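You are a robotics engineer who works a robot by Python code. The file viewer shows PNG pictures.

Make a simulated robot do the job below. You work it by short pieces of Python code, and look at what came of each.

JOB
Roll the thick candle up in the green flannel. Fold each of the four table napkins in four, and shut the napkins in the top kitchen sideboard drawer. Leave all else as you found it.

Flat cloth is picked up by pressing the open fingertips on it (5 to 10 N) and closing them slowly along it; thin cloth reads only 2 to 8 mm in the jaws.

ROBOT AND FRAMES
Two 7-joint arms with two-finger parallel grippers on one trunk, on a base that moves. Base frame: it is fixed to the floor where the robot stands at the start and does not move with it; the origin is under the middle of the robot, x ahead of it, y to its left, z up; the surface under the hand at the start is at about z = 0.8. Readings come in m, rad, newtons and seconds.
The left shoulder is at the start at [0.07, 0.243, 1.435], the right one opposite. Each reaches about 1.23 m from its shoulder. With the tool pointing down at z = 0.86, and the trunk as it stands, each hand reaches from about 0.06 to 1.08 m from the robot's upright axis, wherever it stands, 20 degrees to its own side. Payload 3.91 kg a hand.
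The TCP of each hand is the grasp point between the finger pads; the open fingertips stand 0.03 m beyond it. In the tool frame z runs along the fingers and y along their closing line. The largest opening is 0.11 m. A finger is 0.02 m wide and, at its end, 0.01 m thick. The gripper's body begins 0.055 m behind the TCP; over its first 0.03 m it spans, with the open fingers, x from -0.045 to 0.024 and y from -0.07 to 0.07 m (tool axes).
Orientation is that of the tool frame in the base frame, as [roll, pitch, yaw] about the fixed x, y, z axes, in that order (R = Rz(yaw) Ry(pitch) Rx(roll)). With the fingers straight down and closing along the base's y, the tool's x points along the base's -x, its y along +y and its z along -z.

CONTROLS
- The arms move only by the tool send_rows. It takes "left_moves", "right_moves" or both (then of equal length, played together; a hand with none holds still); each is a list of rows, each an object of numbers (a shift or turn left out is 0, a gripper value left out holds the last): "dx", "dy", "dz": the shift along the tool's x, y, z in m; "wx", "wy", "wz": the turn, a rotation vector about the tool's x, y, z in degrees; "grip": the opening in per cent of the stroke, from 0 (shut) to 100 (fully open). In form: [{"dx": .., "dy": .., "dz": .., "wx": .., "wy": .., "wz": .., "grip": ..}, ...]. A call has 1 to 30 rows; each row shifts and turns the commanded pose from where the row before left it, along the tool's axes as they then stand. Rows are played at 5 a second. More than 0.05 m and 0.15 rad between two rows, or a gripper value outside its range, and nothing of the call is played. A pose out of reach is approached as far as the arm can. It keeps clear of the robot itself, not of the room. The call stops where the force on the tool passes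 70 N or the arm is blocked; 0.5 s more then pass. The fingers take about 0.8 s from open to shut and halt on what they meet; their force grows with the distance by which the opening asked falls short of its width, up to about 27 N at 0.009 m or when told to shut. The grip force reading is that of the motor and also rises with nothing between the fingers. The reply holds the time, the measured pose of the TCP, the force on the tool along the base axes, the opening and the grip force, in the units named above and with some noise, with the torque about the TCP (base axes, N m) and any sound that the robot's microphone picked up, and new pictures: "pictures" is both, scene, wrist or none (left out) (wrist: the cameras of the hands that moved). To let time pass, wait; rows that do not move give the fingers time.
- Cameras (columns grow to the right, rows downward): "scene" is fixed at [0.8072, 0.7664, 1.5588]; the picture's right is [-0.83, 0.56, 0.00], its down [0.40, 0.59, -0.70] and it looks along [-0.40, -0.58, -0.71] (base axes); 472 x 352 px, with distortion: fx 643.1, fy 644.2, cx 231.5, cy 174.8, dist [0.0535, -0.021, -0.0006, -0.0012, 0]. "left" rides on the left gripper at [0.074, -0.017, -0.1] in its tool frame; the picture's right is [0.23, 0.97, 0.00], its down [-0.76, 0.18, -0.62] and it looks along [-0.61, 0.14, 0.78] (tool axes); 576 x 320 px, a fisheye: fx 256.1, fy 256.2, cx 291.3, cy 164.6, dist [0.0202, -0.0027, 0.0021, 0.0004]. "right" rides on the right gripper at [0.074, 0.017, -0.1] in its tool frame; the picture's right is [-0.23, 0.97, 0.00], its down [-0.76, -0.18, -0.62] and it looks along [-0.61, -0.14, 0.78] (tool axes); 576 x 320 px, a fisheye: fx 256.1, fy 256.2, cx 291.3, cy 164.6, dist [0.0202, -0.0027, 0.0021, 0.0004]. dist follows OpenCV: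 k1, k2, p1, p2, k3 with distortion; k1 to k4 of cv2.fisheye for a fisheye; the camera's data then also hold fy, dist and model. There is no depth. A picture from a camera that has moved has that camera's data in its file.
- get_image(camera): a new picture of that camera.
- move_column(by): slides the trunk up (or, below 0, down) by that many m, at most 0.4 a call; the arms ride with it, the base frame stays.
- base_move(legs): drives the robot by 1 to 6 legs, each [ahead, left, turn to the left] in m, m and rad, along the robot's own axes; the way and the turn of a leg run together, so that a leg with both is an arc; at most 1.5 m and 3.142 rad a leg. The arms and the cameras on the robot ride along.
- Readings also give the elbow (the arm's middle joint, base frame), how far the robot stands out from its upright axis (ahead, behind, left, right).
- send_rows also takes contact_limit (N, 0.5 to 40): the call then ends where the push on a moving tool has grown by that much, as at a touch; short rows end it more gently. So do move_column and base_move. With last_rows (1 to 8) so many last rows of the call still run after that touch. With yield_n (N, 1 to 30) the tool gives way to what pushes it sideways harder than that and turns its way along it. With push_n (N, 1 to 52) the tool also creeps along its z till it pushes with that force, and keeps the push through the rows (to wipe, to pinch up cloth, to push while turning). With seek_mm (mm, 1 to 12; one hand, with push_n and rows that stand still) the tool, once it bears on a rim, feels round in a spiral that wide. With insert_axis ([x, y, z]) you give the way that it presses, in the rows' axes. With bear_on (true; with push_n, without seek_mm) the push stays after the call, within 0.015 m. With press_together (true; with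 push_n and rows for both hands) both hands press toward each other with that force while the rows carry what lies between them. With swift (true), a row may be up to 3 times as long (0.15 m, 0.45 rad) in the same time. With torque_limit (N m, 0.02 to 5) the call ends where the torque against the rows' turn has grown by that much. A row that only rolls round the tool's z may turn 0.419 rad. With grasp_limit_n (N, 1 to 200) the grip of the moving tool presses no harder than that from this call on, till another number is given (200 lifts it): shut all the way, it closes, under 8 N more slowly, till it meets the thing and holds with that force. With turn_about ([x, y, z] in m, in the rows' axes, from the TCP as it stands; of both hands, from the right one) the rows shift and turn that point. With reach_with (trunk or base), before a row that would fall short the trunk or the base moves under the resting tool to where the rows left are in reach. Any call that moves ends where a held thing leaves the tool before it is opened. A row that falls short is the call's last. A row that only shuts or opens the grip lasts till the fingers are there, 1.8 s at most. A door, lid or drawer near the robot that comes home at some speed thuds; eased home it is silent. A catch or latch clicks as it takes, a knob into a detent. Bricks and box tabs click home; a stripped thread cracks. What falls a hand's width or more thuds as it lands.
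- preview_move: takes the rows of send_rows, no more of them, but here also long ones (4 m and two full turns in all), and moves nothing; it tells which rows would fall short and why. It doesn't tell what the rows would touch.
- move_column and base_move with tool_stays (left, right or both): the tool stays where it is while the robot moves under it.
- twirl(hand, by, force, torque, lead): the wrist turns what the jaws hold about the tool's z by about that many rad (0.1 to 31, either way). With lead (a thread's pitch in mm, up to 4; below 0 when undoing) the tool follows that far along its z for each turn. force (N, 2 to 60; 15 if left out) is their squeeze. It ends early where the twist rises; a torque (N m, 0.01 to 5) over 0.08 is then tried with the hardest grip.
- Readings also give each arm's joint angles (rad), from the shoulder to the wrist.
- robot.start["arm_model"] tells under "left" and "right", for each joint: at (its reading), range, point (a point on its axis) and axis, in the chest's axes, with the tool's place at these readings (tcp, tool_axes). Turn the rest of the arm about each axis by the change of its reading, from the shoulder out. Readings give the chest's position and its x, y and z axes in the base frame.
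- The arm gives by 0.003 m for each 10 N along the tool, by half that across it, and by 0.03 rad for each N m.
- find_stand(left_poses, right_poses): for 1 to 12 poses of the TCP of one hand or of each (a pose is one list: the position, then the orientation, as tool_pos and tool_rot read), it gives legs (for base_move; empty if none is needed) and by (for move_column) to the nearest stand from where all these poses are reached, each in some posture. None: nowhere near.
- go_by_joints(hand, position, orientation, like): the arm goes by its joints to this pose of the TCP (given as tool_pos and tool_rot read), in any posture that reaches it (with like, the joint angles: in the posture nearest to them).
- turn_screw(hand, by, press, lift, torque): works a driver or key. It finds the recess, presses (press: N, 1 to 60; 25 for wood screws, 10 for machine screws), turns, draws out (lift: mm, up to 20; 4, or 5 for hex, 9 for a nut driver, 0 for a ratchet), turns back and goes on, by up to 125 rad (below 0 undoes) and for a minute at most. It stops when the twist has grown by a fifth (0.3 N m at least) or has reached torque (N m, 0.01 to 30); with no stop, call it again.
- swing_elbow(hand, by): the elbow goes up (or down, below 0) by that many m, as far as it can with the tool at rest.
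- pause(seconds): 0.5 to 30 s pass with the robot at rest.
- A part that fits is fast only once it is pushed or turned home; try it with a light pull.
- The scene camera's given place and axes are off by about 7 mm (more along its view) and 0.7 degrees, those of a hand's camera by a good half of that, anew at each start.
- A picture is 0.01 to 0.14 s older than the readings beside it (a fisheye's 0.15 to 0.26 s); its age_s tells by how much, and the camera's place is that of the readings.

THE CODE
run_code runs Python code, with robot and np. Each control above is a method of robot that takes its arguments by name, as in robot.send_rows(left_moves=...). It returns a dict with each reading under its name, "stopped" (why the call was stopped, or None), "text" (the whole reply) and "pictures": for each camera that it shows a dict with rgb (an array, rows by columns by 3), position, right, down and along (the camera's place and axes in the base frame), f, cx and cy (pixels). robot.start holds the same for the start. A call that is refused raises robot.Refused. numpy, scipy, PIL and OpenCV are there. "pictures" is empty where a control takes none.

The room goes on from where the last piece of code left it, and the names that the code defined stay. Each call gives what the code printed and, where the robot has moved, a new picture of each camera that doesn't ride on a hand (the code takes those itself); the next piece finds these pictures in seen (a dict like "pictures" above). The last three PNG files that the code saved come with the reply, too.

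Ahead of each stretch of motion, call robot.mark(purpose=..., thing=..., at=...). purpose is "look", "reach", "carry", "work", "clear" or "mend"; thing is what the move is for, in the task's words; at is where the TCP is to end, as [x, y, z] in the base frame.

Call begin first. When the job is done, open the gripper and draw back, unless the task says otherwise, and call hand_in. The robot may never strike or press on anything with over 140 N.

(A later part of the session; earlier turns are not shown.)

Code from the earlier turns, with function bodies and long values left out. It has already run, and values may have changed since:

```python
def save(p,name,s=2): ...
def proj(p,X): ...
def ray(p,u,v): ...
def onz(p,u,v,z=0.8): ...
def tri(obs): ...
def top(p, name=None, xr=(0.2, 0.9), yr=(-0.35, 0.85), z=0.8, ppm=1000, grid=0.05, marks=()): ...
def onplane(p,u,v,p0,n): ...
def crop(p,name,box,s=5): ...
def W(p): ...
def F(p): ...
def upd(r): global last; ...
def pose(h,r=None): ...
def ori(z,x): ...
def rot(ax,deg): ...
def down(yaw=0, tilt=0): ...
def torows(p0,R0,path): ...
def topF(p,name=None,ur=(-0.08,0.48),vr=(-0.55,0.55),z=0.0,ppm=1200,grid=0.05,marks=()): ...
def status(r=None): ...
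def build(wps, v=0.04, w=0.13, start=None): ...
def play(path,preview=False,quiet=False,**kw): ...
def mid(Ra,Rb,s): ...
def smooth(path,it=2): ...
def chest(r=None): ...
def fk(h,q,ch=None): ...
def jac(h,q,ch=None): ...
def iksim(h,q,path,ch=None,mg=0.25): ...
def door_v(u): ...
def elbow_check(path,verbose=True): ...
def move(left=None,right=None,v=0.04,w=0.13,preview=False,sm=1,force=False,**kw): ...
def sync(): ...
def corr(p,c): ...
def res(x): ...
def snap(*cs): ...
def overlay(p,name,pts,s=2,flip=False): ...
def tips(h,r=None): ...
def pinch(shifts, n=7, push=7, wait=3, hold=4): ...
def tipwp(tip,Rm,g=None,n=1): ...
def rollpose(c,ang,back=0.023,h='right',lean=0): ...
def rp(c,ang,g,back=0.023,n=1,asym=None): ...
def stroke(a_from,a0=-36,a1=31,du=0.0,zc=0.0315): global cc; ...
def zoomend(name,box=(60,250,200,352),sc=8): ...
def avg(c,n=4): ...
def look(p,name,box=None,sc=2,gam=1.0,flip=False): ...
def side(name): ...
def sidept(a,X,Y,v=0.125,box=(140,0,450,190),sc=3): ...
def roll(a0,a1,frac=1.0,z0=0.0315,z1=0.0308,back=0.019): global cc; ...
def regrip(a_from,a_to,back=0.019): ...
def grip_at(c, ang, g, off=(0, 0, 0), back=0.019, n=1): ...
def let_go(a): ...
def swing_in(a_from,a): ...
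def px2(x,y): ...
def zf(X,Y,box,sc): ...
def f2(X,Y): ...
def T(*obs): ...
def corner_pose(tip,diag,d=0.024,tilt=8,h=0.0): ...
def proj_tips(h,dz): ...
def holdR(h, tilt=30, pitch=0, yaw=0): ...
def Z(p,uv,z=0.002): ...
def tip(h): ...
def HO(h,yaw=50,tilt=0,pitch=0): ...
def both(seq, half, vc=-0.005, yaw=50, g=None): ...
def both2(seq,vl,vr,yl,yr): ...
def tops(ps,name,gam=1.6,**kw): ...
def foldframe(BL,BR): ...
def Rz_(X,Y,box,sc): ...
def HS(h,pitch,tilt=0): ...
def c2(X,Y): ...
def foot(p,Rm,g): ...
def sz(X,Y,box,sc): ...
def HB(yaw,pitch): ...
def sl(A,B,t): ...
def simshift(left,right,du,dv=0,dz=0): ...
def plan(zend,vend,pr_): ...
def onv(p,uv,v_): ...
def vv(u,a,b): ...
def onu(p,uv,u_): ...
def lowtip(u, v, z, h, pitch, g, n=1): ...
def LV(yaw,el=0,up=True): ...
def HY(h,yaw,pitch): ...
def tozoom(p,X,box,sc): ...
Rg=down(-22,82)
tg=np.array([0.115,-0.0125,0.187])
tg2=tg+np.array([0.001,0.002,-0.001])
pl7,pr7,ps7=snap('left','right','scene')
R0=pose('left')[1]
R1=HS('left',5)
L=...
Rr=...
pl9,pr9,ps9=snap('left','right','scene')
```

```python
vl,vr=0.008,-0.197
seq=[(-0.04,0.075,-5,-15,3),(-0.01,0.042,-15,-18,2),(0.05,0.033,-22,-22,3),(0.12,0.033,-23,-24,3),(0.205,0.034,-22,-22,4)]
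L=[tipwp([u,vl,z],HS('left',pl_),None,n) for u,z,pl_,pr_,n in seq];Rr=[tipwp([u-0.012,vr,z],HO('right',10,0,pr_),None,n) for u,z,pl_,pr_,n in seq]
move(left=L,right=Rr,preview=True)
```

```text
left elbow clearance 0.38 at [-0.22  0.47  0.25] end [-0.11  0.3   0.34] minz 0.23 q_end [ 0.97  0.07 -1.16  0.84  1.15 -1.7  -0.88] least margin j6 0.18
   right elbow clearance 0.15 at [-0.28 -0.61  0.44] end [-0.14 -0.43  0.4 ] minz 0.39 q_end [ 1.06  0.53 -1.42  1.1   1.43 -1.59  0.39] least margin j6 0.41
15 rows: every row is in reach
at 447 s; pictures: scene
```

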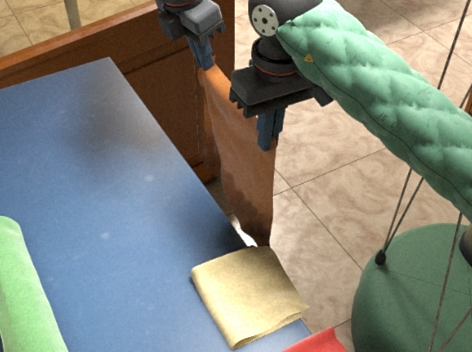

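```python
robot.mark(purpose='work',thing='orange table napkin',at=list(W([0.21,-0.095,0.06])))
move(left=L,right=Rr)
pl9,pr9,ps9=avg('left',3),avg('right',3),avg('scene',3)
look(pr9,'r.png',flip=True,gam=0.9);look(ps9,'s.png',gam=0.8);tops([pl9,pr9,ps9],'t.png',gam=1.0,ur=(-0.06,0.26),vr=(-0.28,0.1),ppm=1400,grid=0.05,z=0.002)
```

```text
["left joints allow a turn about the tool's z of: [2.094, -4.189]", "right joints allow a turn about the tool's z of: [2.618, -3.316]", 'stops so far: 1']
t 450.4 stopped None
left p [0.2164 0.0078 0.0619] z [-0.38  0.   -0.93] x [0. 1. 0.] gap 0.0018 gf 26.9 F [ 0.  -0.3  0.2] elb [-0.12  0.31  0.32] q [ 0.92  0.07 -1.06  0.9   1.04 -1.76 -0.86]
right p [ 0.2036 -0.1969  0.0612] z [-0.38 -0.01 -0.93] x [-0.91 -0.17  0.37] gap 0.0018 gf 22.9 F [0.8 2.  0.4] elb [-0.14 -0.44  0.4 ] q [ 1.05  0.56 -1.42  1.16  1.43 -1.59  0.41]
at 451 s; pictures: scene, r.png, s.png, t.png
```

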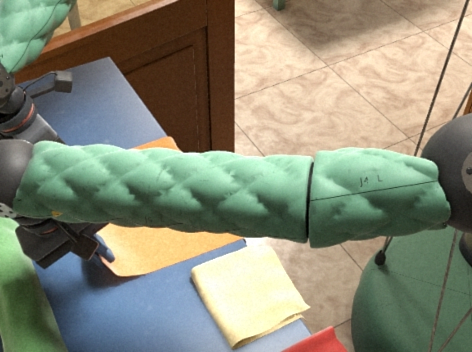

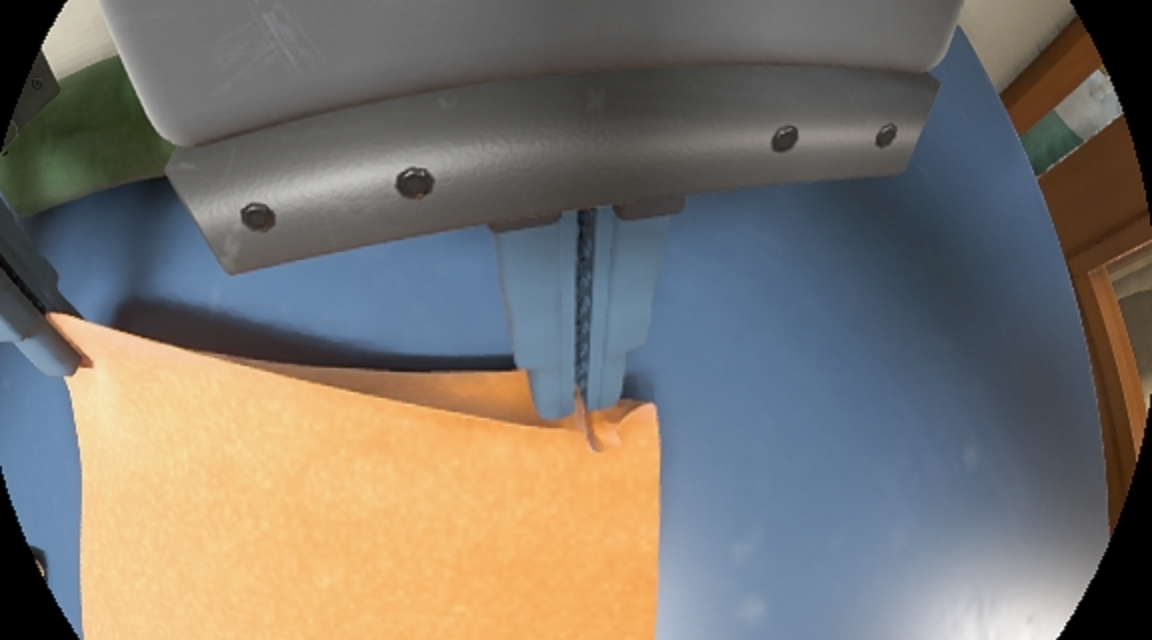

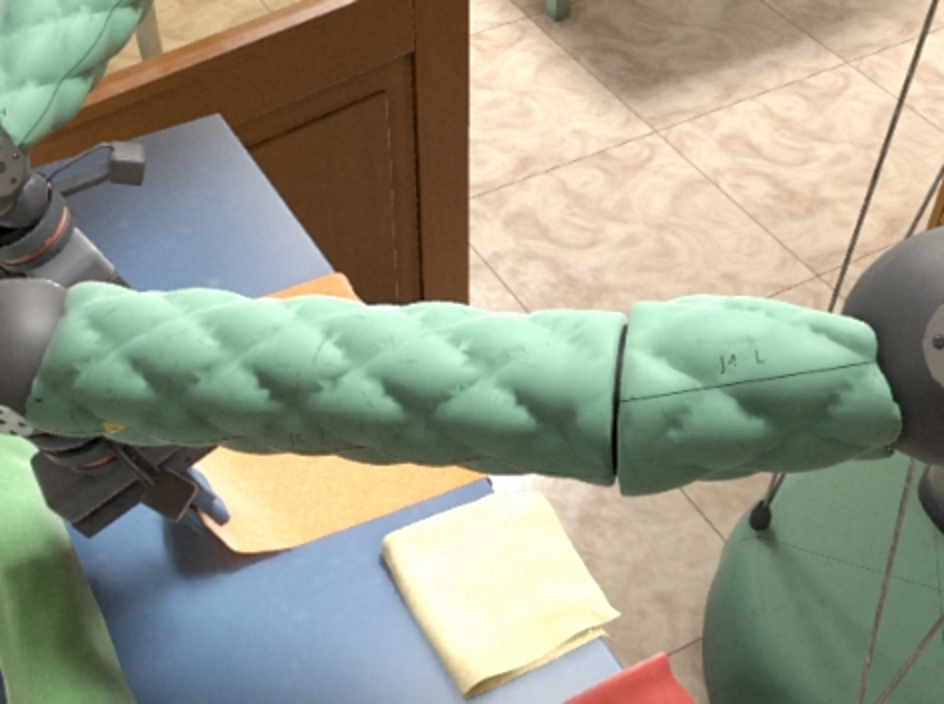

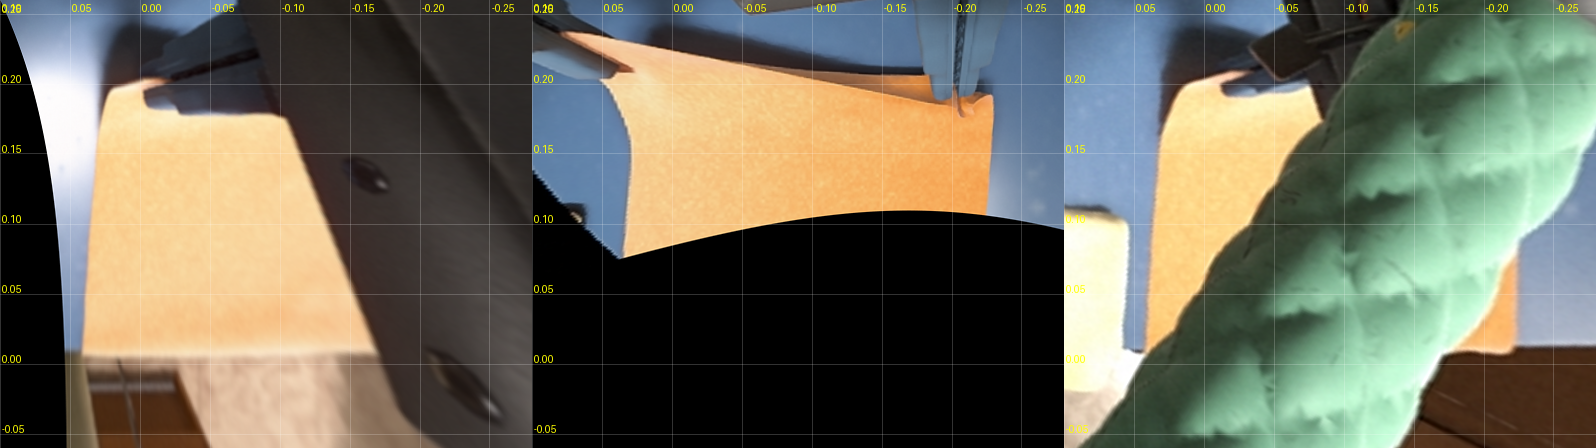

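```python
move(left=[tipwp([0.222,0.006,0.035],HS('left',-20),None,3)],right=[tipwp([0.226,-0.199,0.035],HO('right',10,0,-20),None,3)],quiet=True,sm=0)
robot.mark(purpose='work',thing='orange table napkin, first fold',at=list(W([0.0,-0.095,0.03])))
L=[tipwp([0.19,0.006,0.076],HS('left',-13),None,3),tipwp([0.15,0.006,0.106],HS('left',0),None,4)]
Rr=[tipwp([0.185,-0.197,0.085],HO('right',10,0,-20),None,3),tipwp([0.14,-0.196,0.118],HO('right',10,0,-15),None,4)]
move(left=L,right=Rr)
pl9,pr9,ps9=avg('left',3),avg('right',3),avg('scene',3)
look(pr9,'r.png',flip=True,gam=0.9);look(ps9,'s.png',gam=0.8);tops([pl9,pr9,ps9],'t.png',gam=1.0,ur=(-0.06,0.2),vr=(-0.28,0.1),ppm=1400,grid=0.05,z=0.001)
```

```text
["left joints allow a turn about the tool's z of: [2.094, -4.189]", "right joints allow a turn about the tool's z of: [2.618, -3.316]", 'stops so far: 1']
   ["left joints allow a turn about the tool's z of: [2.618, -3.665]", "right joints allow a turn about the tool's z of: [2.443, -3.491]", 'stops so far: 1']
t 454.2 stopped None
left p [0.1494 0.0057 0.1355] z [ 0.  0. -1.] x [-0.01  1.    0.  ] gap 0.0018 gf 26.9 F [0.2 0.2 0.3] elb [-0.15  0.41  0.3 ] q [ 0.85  0.26 -1.1   1.48  0.84 -1.69 -0.56]
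right p [ 0.1481 -0.196   0.1469] z [-0.26 -0.01 -0.96] x [-0.95 -0.17  0.26] gap 0.0018 gf 22.7 F [ 0.5  0.3 -0.4] elb [-0.18 -0.52  0.44] q [ 1.07  0.73 -1.38  1.52  1.38 -1.59  0.6 ]
at 454 s; pictures: scene, r.png, s.png, t.png
```

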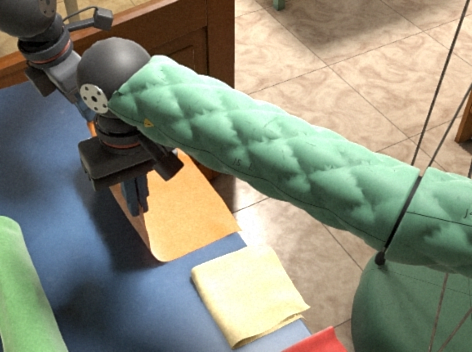

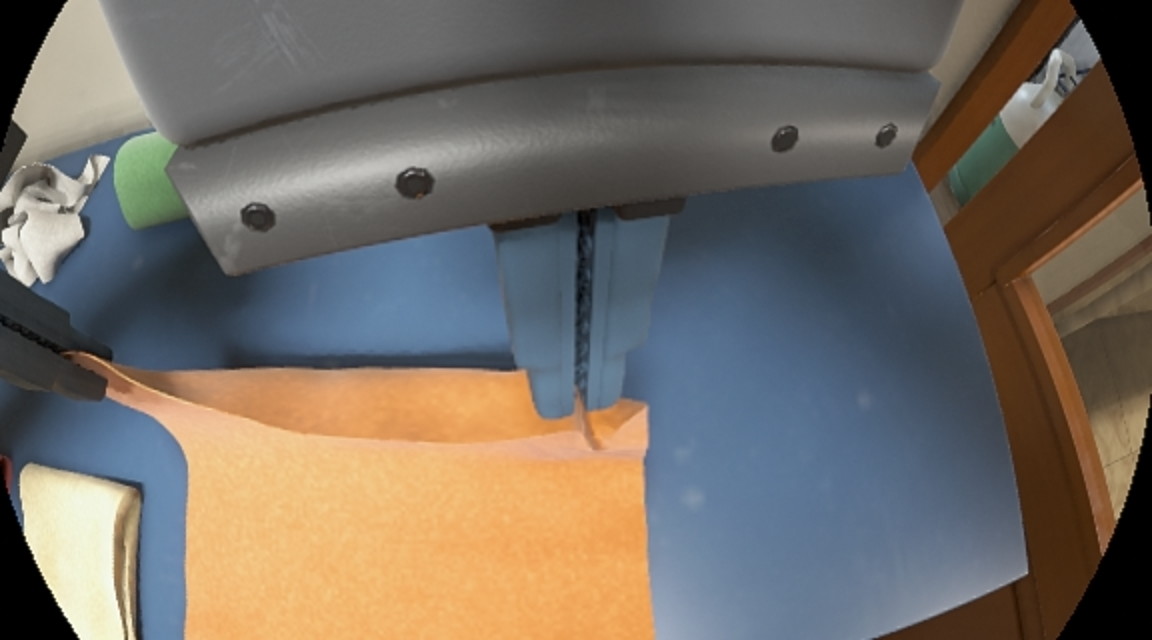

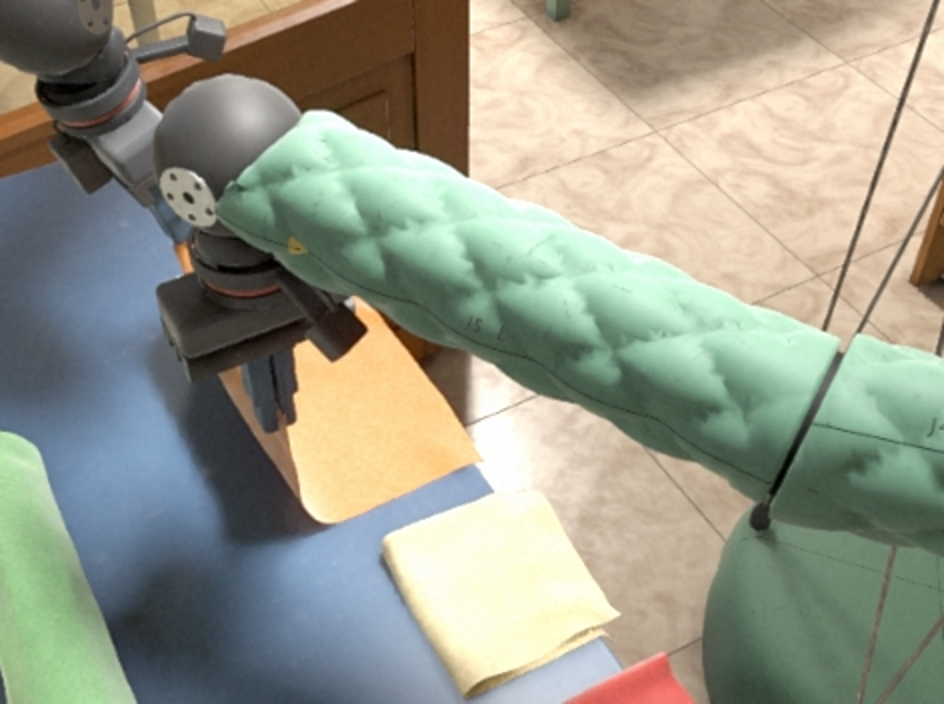

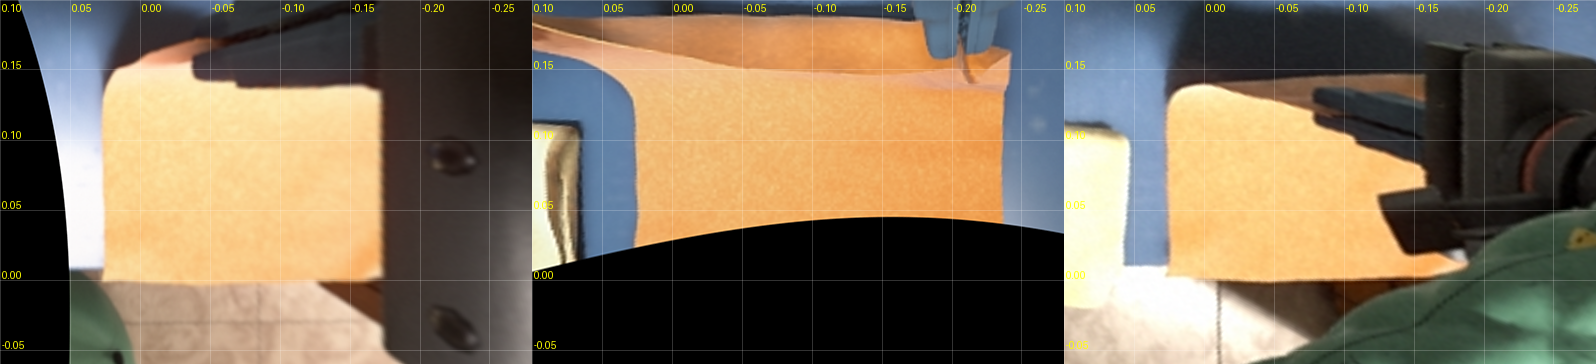

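```python
L=[tipwp([u,0.007,z],HS('left',p_),None,2) for u,z,p_ in [(0.122,0.10,8),(0.095,0.08,22),(0.068,0.055,42),(0.043,0.031,58),(0.029,0.018,66)]]
Rr=[tipwp([u,-0.197,z],HO('right',10,0,p_),None,2) for u,z,p_ in [(0.11,0.112,-15),(0.082,0.09,-15),(0.053,0.06,-13),(0.027,0.03,-9),(0.012,0.009,-5)]]
move(left=L,right=Rr)
pl9,pr9,ps9=avg('left',2),avg('right',3),avg('scene',4)
bs=(90,110,330,290)
look(ps9,'s.png',box=bs,sc=5);look(pr9,'r.png',flip=True);look(pl9,'l.png',flip=True)
```

```text
["left joints allow a turn about the tool's z of: [4.014, -3.665]", "right joints allow a turn about the tool's z of: [3.316, -3.84]", 'stops so far: 1']
t 457.2 stopped None
left p [0.002  0.0079 0.03  ] z [ 0.92 -0.01 -0.4 ] x [ 0.  1. -0.] gap 0.0018 gf 26.4 F [1.5 0.7 0.8] elb [-0.29  0.49  0.2 ] q [ 0.56  0.42 -1.48  1.78 -0.59 -1.35  0.05]
right p [ 0.015  -0.1973  0.0382] z [-0.09  0.   -1.  ] x [-0.98 -0.18  0.09] gap 0.0018 gf 22.7 F [0.2 0.9 0.1] elb [-0.26 -0.57  0.4 ] q [ 0.89  0.87 -1.47  1.79  1.11 -1.32  0.78]
at 457 s; pictures: scene, s.png, r.png, l.png
```

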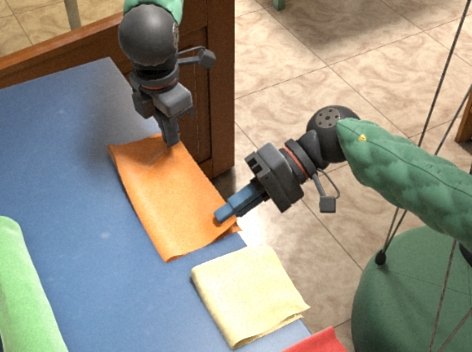

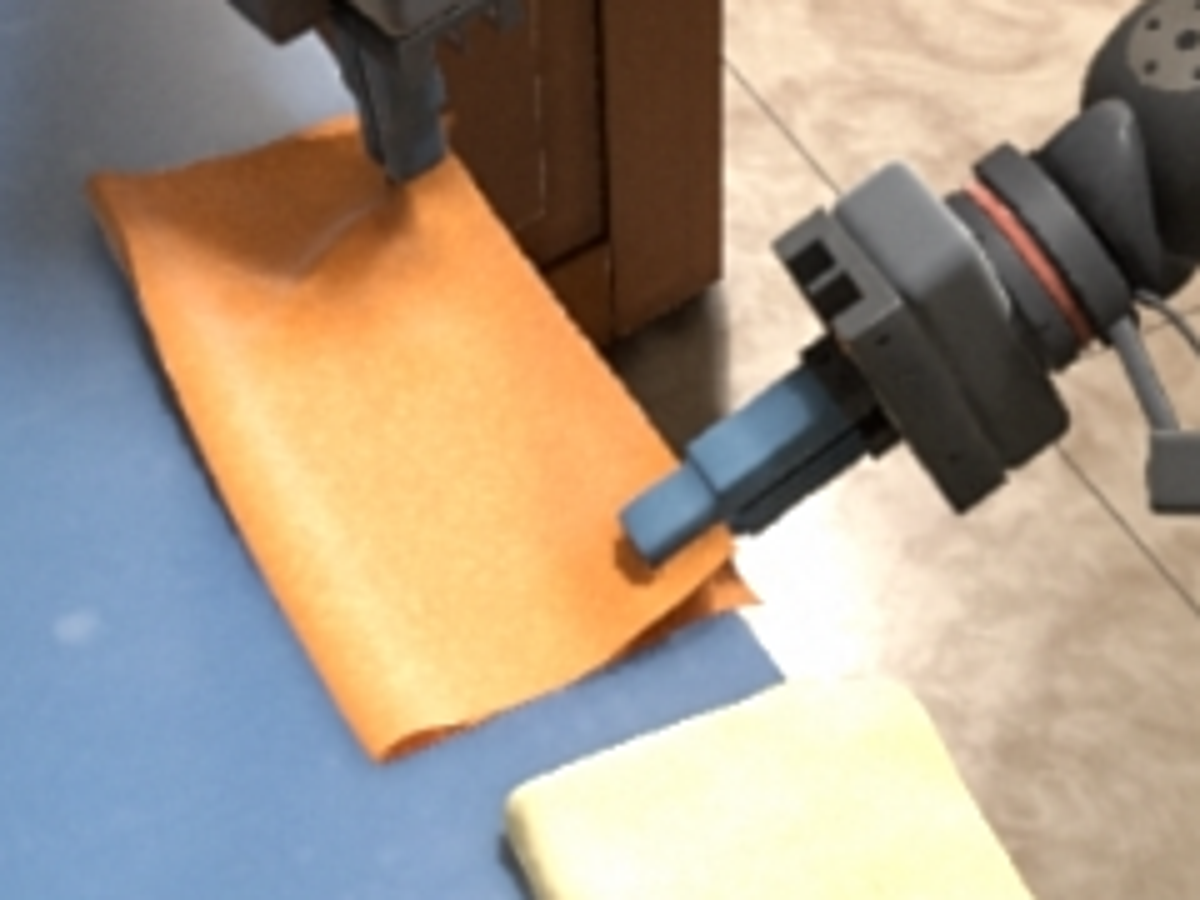

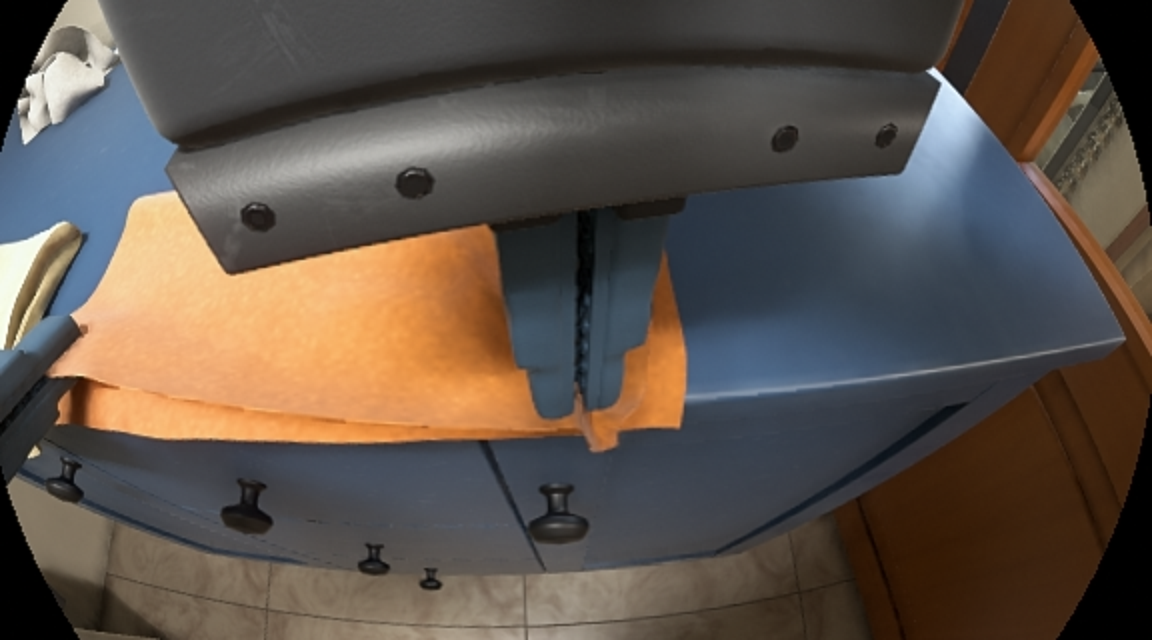

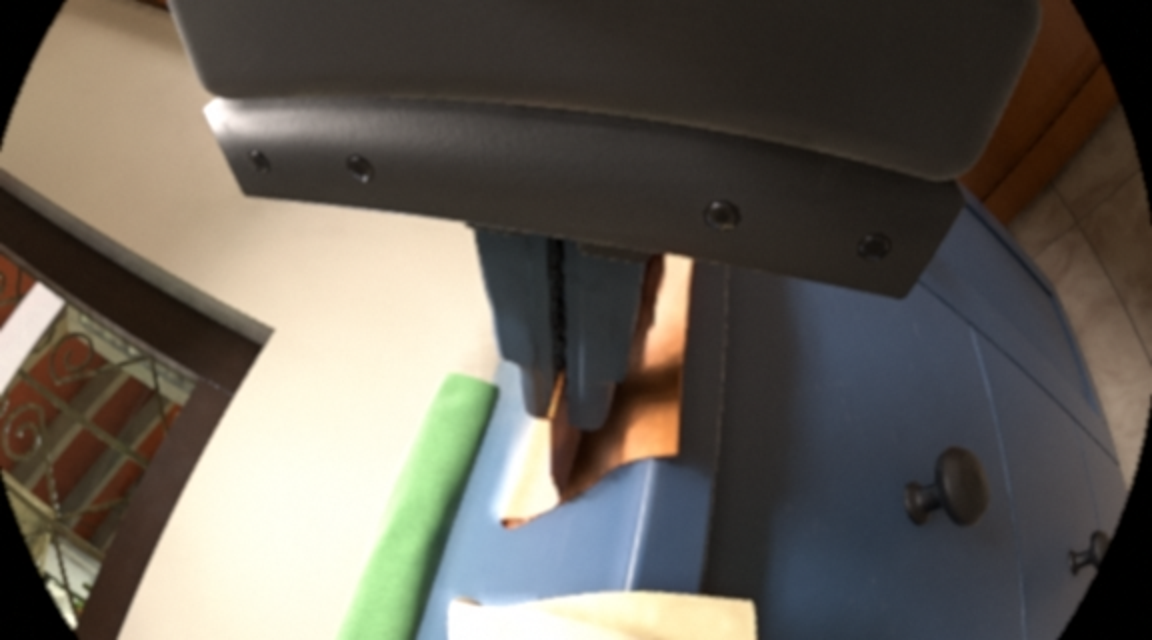

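```python
move(left=[tipwp([0.016,0.007,0.017],HS('left',72),None,3)],right=[tipwp([0.002,-0.197,0.008],HO('right',10,0,-3),None,3)],quiet=True,sm=0)
robot.mark(purpose='clear',thing='orange table napkin',at=list(W([-0.07,-0.1,0.04])))
L=[lowtip(0.016,0.007,0.016,'left',74,0.022,4),lowtip(-0.008,0.005,0.014,'left',80,0.024,2),lowtip(-0.045,-0.005,0.005,'left',86,0.035,3)]
Rr=[tipwp([0.002,-0.211,0.009],HO('right',10,0,0),0.03,4),tipwp([0.0,-0.216,0.04],HO('right',10,0,5),0.034,2),tipwp([-0.02,-0.23,0.09],HO('right',12,0,20),0.045,3)]
move(left=L,right=Rr,sm=0)
pl9,pr9,ps9=avg('left',2),avg('right',3),avg('scene',4)
look(ps9,'s.png',box=bs,sc=5);look(pr9,'r.png',flip=True);look(pl9,'l.png',flip=True)
```

```text
["left joints allow a turn about the tool's z of: [4.014, -3.491]", "right joints allow a turn about the tool's z of: [3.316, -4.014]", 'stops so far: 1']
   ["left joints allow a turn about the tool's z of: [3.84, -2.967]", "right joints allow a turn about the tool's z of: [3.316, -4.538]", 'stops so far: 1']
t 460.7 stopped None
left p [-0.0729 -0.0052  0.025 ] z [ 1.   -0.   -0.07] x [0. 1. 0.] gap 0.0348 gf 0.1 F [2.  0.7 1.1] elb [-0.32  0.48  0.18] q [ 0.48  0.39 -1.6   1.74 -1.04 -1.48  0.21]
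right p [-0.0295 -0.2292  0.119 ] z [ 0.34 -0.01 -0.94] x [-0.92 -0.2  -0.33] gap 0.0447 gf 0.1 F [-0.2  1.  -0.6] elb [-0.34 -0.64  0.44] q [ 0.83  1.07 -1.44  2.13  0.65 -1.19  1.  ]
at 461 s; pictures: scene, s.png, r.png, l.png
```

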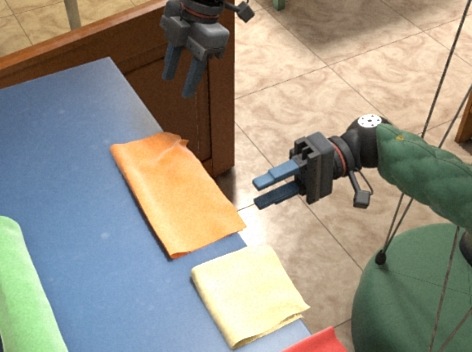

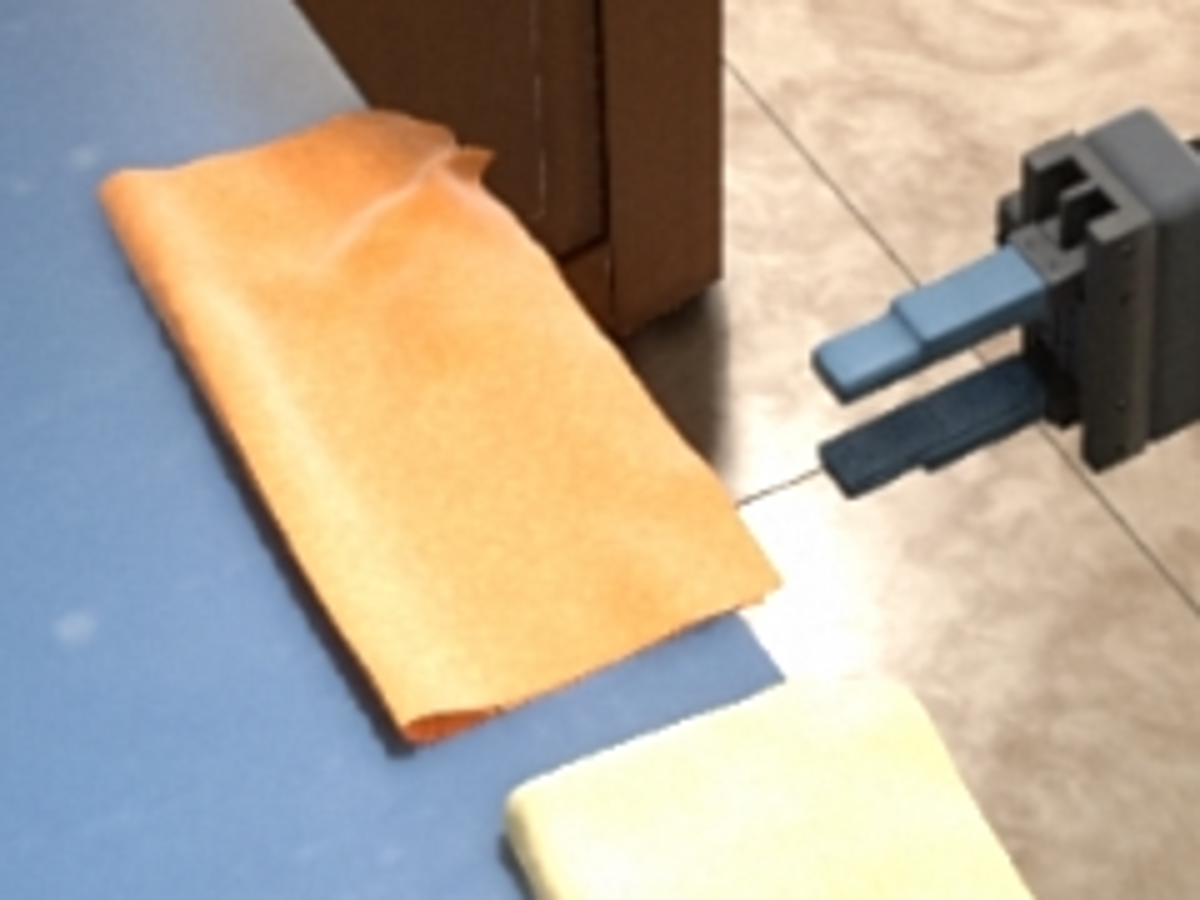

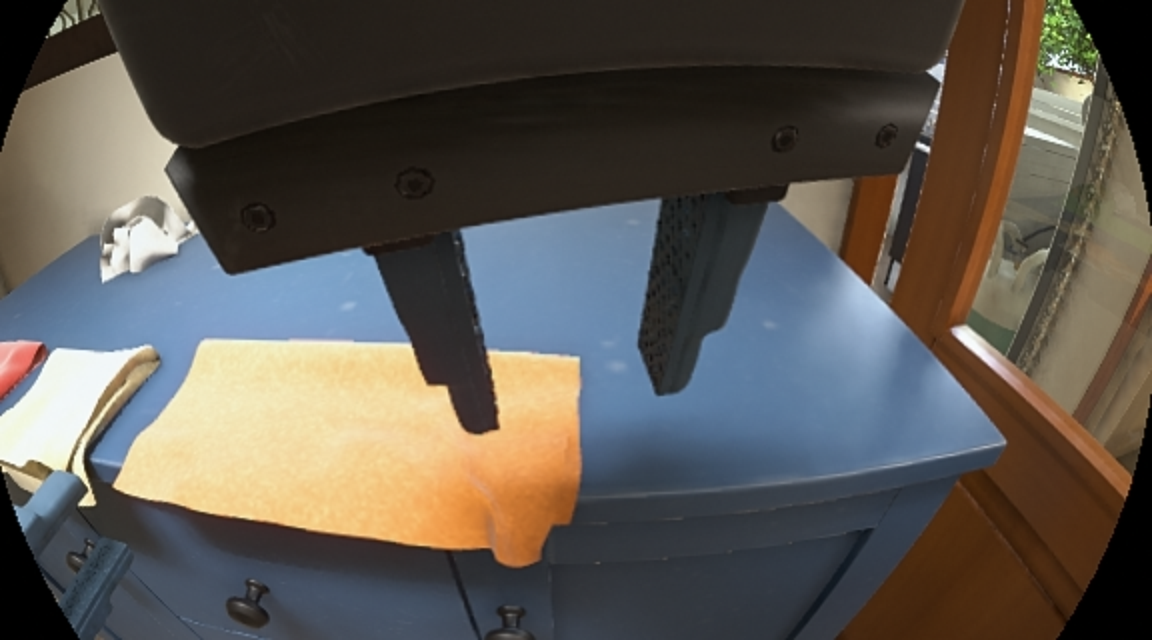

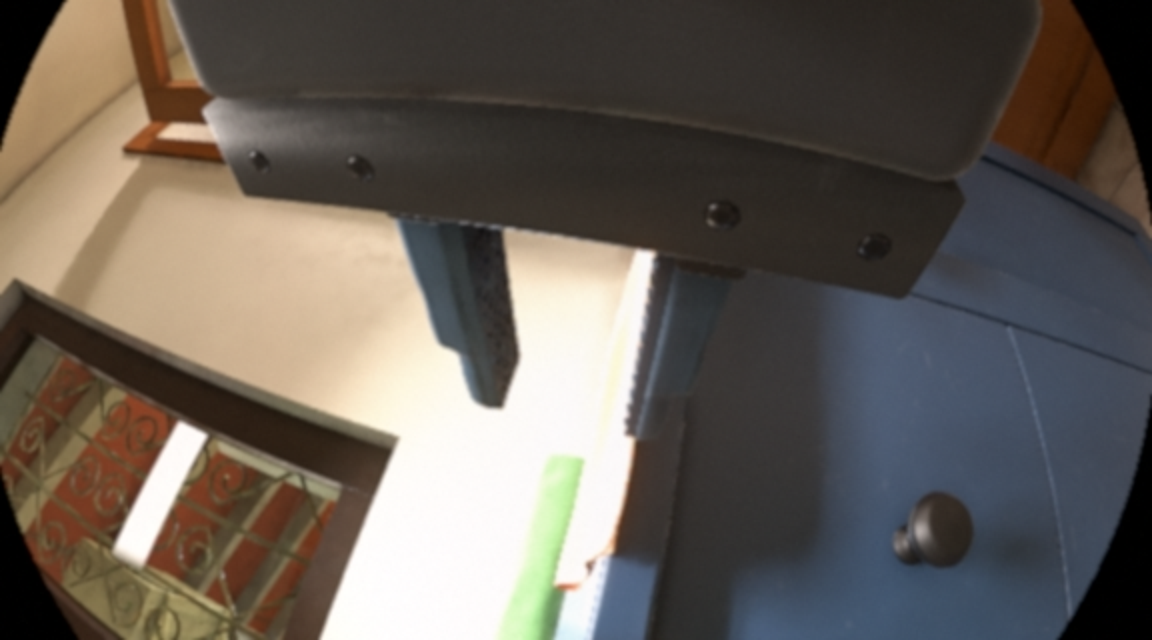

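```python
tops([pr9,ps9],'t.png',gam=1.3,ur=(-0.05,0.15),vr=(-0.27,0.06),ppm=2300,grid=0.05,z=0.001)
look(pr9,'r.png',box=(576-320,0,576-180,320-220),sc=8,flip=True,gam=1.3)
```

```text
at 461 s; pictures: t.png, r.png
```

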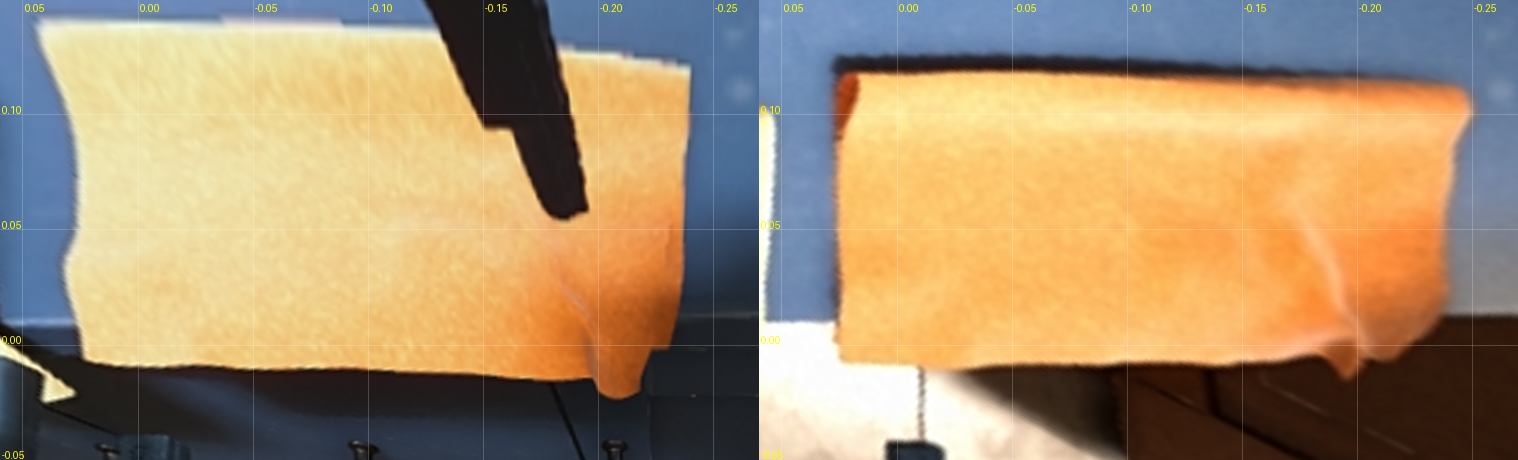

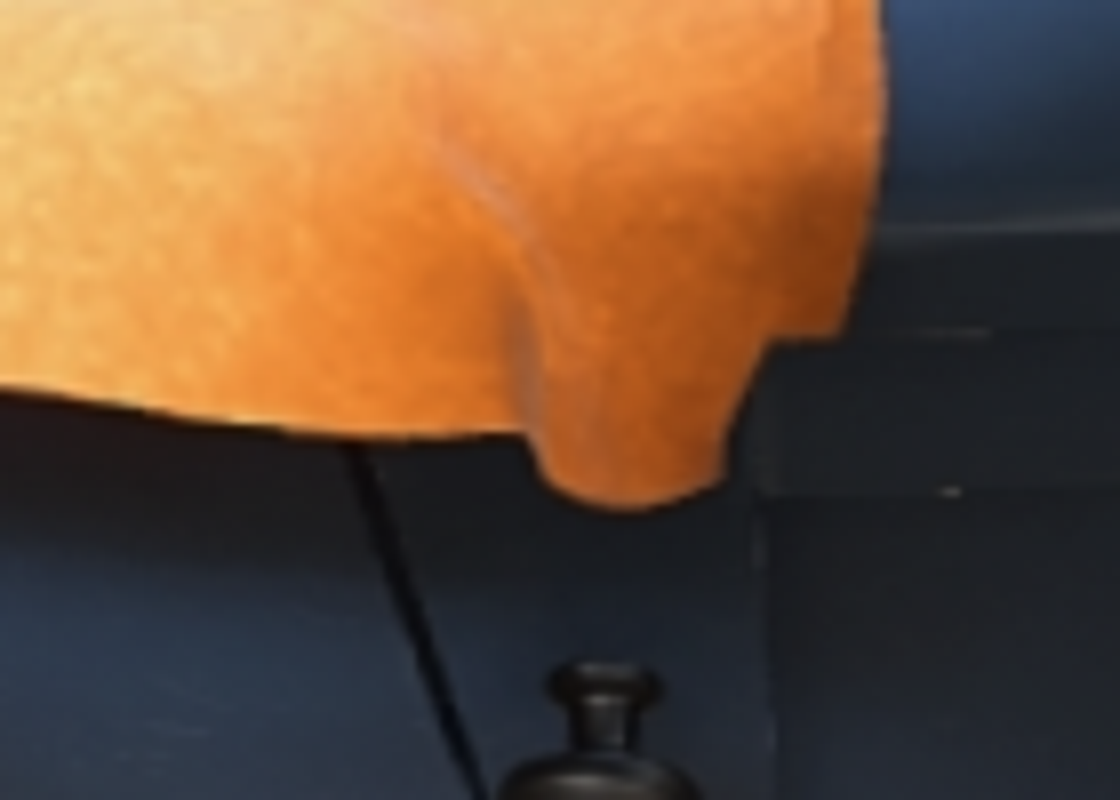

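```python
L=[lowtip(-0.04,-0.09,-0.012,'left',88,0.042,3),lowtip(-0.025,-0.166,-0.026,'left',88,0.046,3)]
Rr=[tipwp([-0.07,-0.30,0.15],down(5,70),0.06,6)]
move(left=L,right=Rr,preview=True)
Rr=[tipwp([-0.05,-0.31,0.14],down(-10,60),0.06,6)]
move(right=Rr,preview=True)
```

```text
left elbow clearance 0.39 at [-0.32  0.46  0.18] end [-0.31  0.31  0.16] minz 0.16 q_end [ 0.49  0.08 -1.6   1.4  -1.06 -1.47  0.24] least margin j2 0.49
   right elbow clearance 0.10 at [-0.48 -0.7   0.47] end [-0.48 -0.7   0.47] minz 0.44 q_end [ 0.41  1.3  -1.34  2.25 -0.74 -0.96  1.89] least margin j4 0.25
10 rows: every row is in reach
   right elbow clearance 0.11 at [-0.45 -0.69  0.45] end [-0.45 -0.69  0.45] minz 0.44 q_end [ 0.53  1.23 -1.37  2.26 -0.36 -1.19  1.77] least margin j4 0.25
7 rows: every row is in reach
at 461 s; pictures: scene
```

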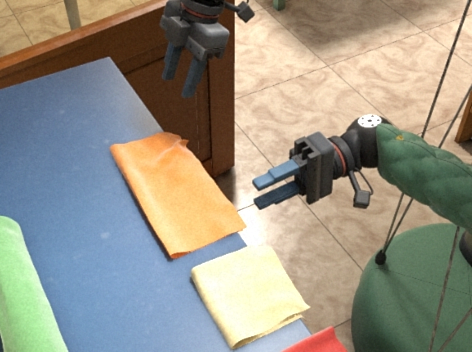

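```python
robot.mark(purpose='reach',thing='orange table napkin',at=list(W([-0.1,-0.30,0.16])))
upd(robot.swing_elbow(hand='right',by=-0.17));sync();status()
Rr=[tipwp([-0.06,-0.30,0.15],down(8,70),0.06,6)]
move(left=L,right=Rr,preview=True)
```

```text
t 463.1 stopped None
left p [-0.0735 -0.0054  0.0253] z [ 1.   -0.   -0.07] x [0. 1. 0.] gap 0.0348 gf 0.1 F [1.9 0.7 1. ] elb [-0.32  0.47  0.18] q [ 0.48  0.39 -1.6   1.74 -1.04 -1.48  0.21]
right p [-0.0299 -0.2296  0.1184] z [ 0.34 -0.01 -0.94] x [-0.92 -0.21 -0.34] gap 0.0447 gf 0.1 F [-0.1  0.9 -0.3] elb [-0.46 -0.58  0.28] q [ 0.2   0.86 -0.64  2.13  0.53 -1.44  0.62]
   left elbow clearance 0.39 at [-0.32  0.46  0.18] end [-0.31  0.31  0.16] minz 0.16 q_end [ 0.49  0.08 -1.6   1.4  -1.06 -1.46  0.24] least margin j2 0.48
   right elbow clearance 0.20 at [-0.57 -0.63  0.31] end [-0.69 -0.59  0.29] minz 0.28 q_end [-0.45  0.85 -0.19  2.23 -0.35 -0.53  1.07] least margin j4 0.27
10 rows: every row is in reach
at 463 s; pictures: scene
```

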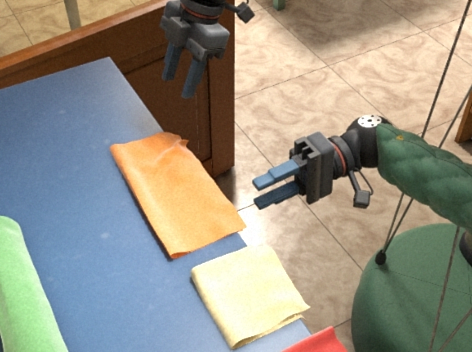

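```python
move(left=L,right=Rr,quiet=True)
v_=-0.166
move(left=[lowtip(0.005,v_,-0.024,'left',88,0.046,3)],quiet=True)
pl9,pr9,ps9=avg('left',2),avg('right',2),avg('scene',2);status()
look(ps9,'s.png',box=bs,sc=4);look(pl9,'l.png',flip=True,gam=0.8)
```

```text
["left joints allow a turn about the tool's z of: [3.84, -2.793]", "right joints allow a turn about the tool's z of: [3.142, -4.887]", 'stops so far: 1']
   ["left joints allow a turn about the tool's z of: [3.84, -2.793]", 'stops so far: 1']
t 467.8 stopped None
left p [-0.0248 -0.1651  0.0003] z [ 1.    0.   -0.04] x [-0.  1.  0.] gap 0.0458 gf 0.1 F [1.9 1.1 1.1] elb [-0.3   0.31  0.16] q [ 0.51  0.08 -1.58  1.38 -1.04 -1.44  0.24]
right p [-0.0872 -0.3044  0.1596] z [ 0.93  0.13 -0.34] x [-0.34 -0.05 -0.94] gap 0.0605 gf 0.0 F [-1.2  1.2 -1.1] elb [-0.7  -0.57  0.29] q [-0.47  0.82 -0.16  2.24 -0.33 -0.51  1.02]
at 468 s; pictures: scene, s.png, l.png
```

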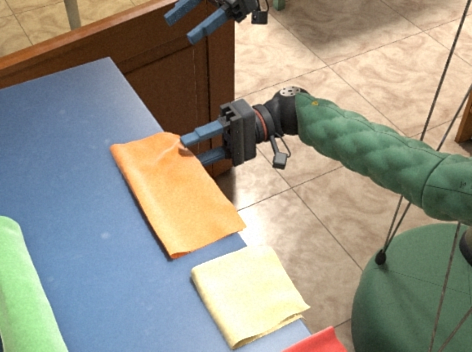

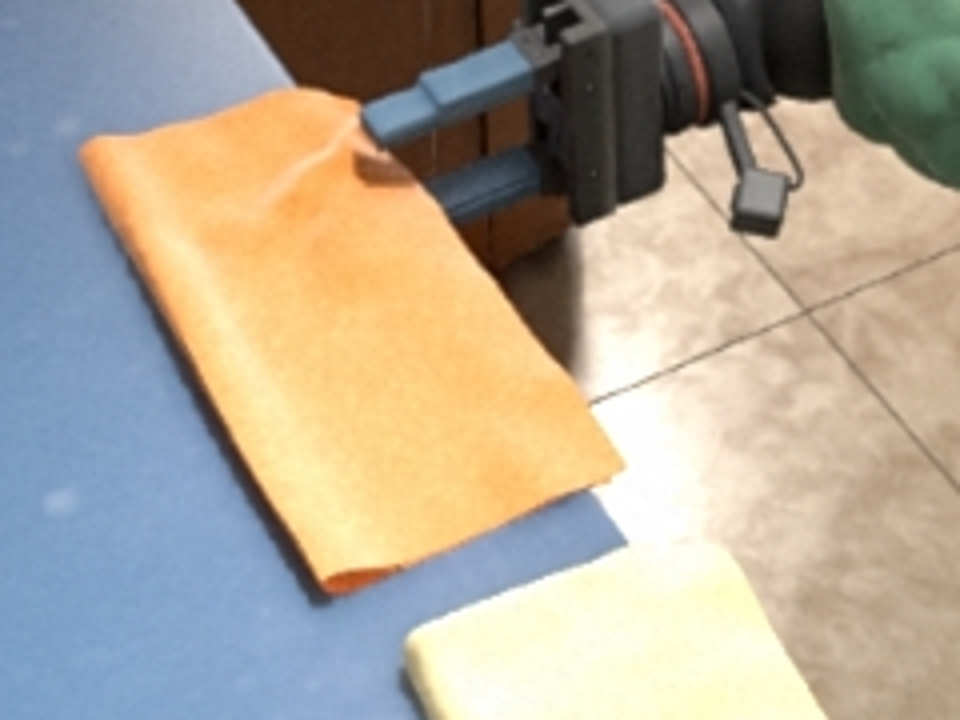

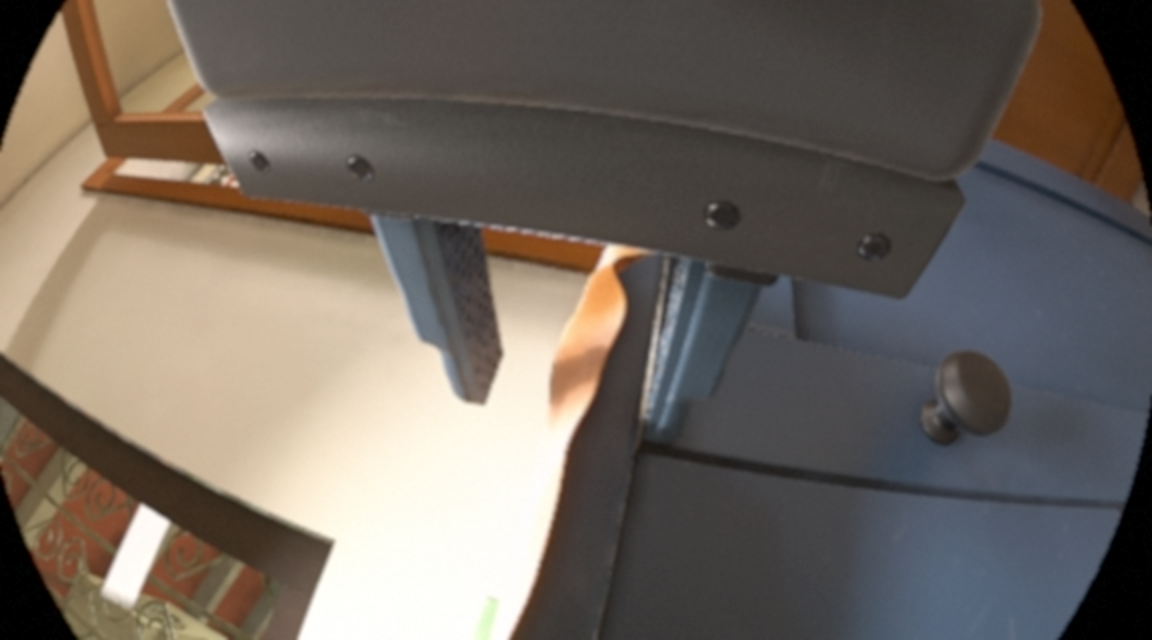

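```python
move(left=[lowtip(0.007,v_,-0.010,'left',86,0.03,3),lowtip(0.008,v_,0.0,'left',83,0.012,3),lowtip(0.009,v_,0.003,'left',82,0.0,1),lowtip(0.009,v_,0.003,'left',82,0.0,3)],sm=0)
pl9,ps9=snap('left','scene')
move(left=[tipwp([0.012,v_,0.035],HS('left',72),None,3)],quiet=True)
pl10,pr10,ps10=avg('left',2),avg('right',2),avg('scene',2);status()
look(ps10,'s.png',box=(90,80,330,290),sc=4);look(pl9,'l0.png',flip=True,gam=1.2);look(pl10,'l.png',flip=True,gam=1.2)
```

```text
["left joints allow a turn about the tool's z of: [3.84, -2.967]", 'stops so far: 1']
t 469.9 stopped None
left p [-0.0213 -0.1659  0.0071] z [ 0.99  0.   -0.14] x [-0.  1. -0.] gap 0.0022 gf 27.4 F [0.6 1.7 1.5] elb [-0.3   0.31  0.16] q [ 0.51  0.09 -1.55  1.43 -0.94 -1.41  0.18]
right p [-0.0872 -0.3044  0.1596] z [ 0.93  0.13 -0.34] x [-0.34 -0.05 -0.94] gap 0.0605 gf 0.1 F [-1.   1.2 -1. ] elb [-0.7  -0.57  0.29] q [-0.47  0.82 -0.16  2.24 -0.33 -0.51  1.02]
   ["left joints allow a turn about the tool's z of: [4.014, -3.316]", 'stops so far: 1']
t 471.0 stopped None
left p [-0.0159 -0.166   0.0449] z [ 0.95  0.   -0.3 ] x [-0.  1. -0.] gap 0.0022 gf 26.4 F [1.6 1.1 0.3] elb [-0.29  0.33  0.17] q [ 0.51  0.11 -1.47  1.56 -0.75 -1.41  0.01]
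right p [-0.0873 -0.3045  0.1595] z [ 0.93  0.13 -0.34] x [-0.34 -0.05 -0.94] gap 0.0605 gf 0.1 F [-1.   1.2 -1.1] elb [-0.7  -0.57  0.29] q [-0.47  0.82 -0.16  2.24 -0.33 -0.51  1.02]
at 471 s; pictures: scene, s.png, l0.png, l.png
```

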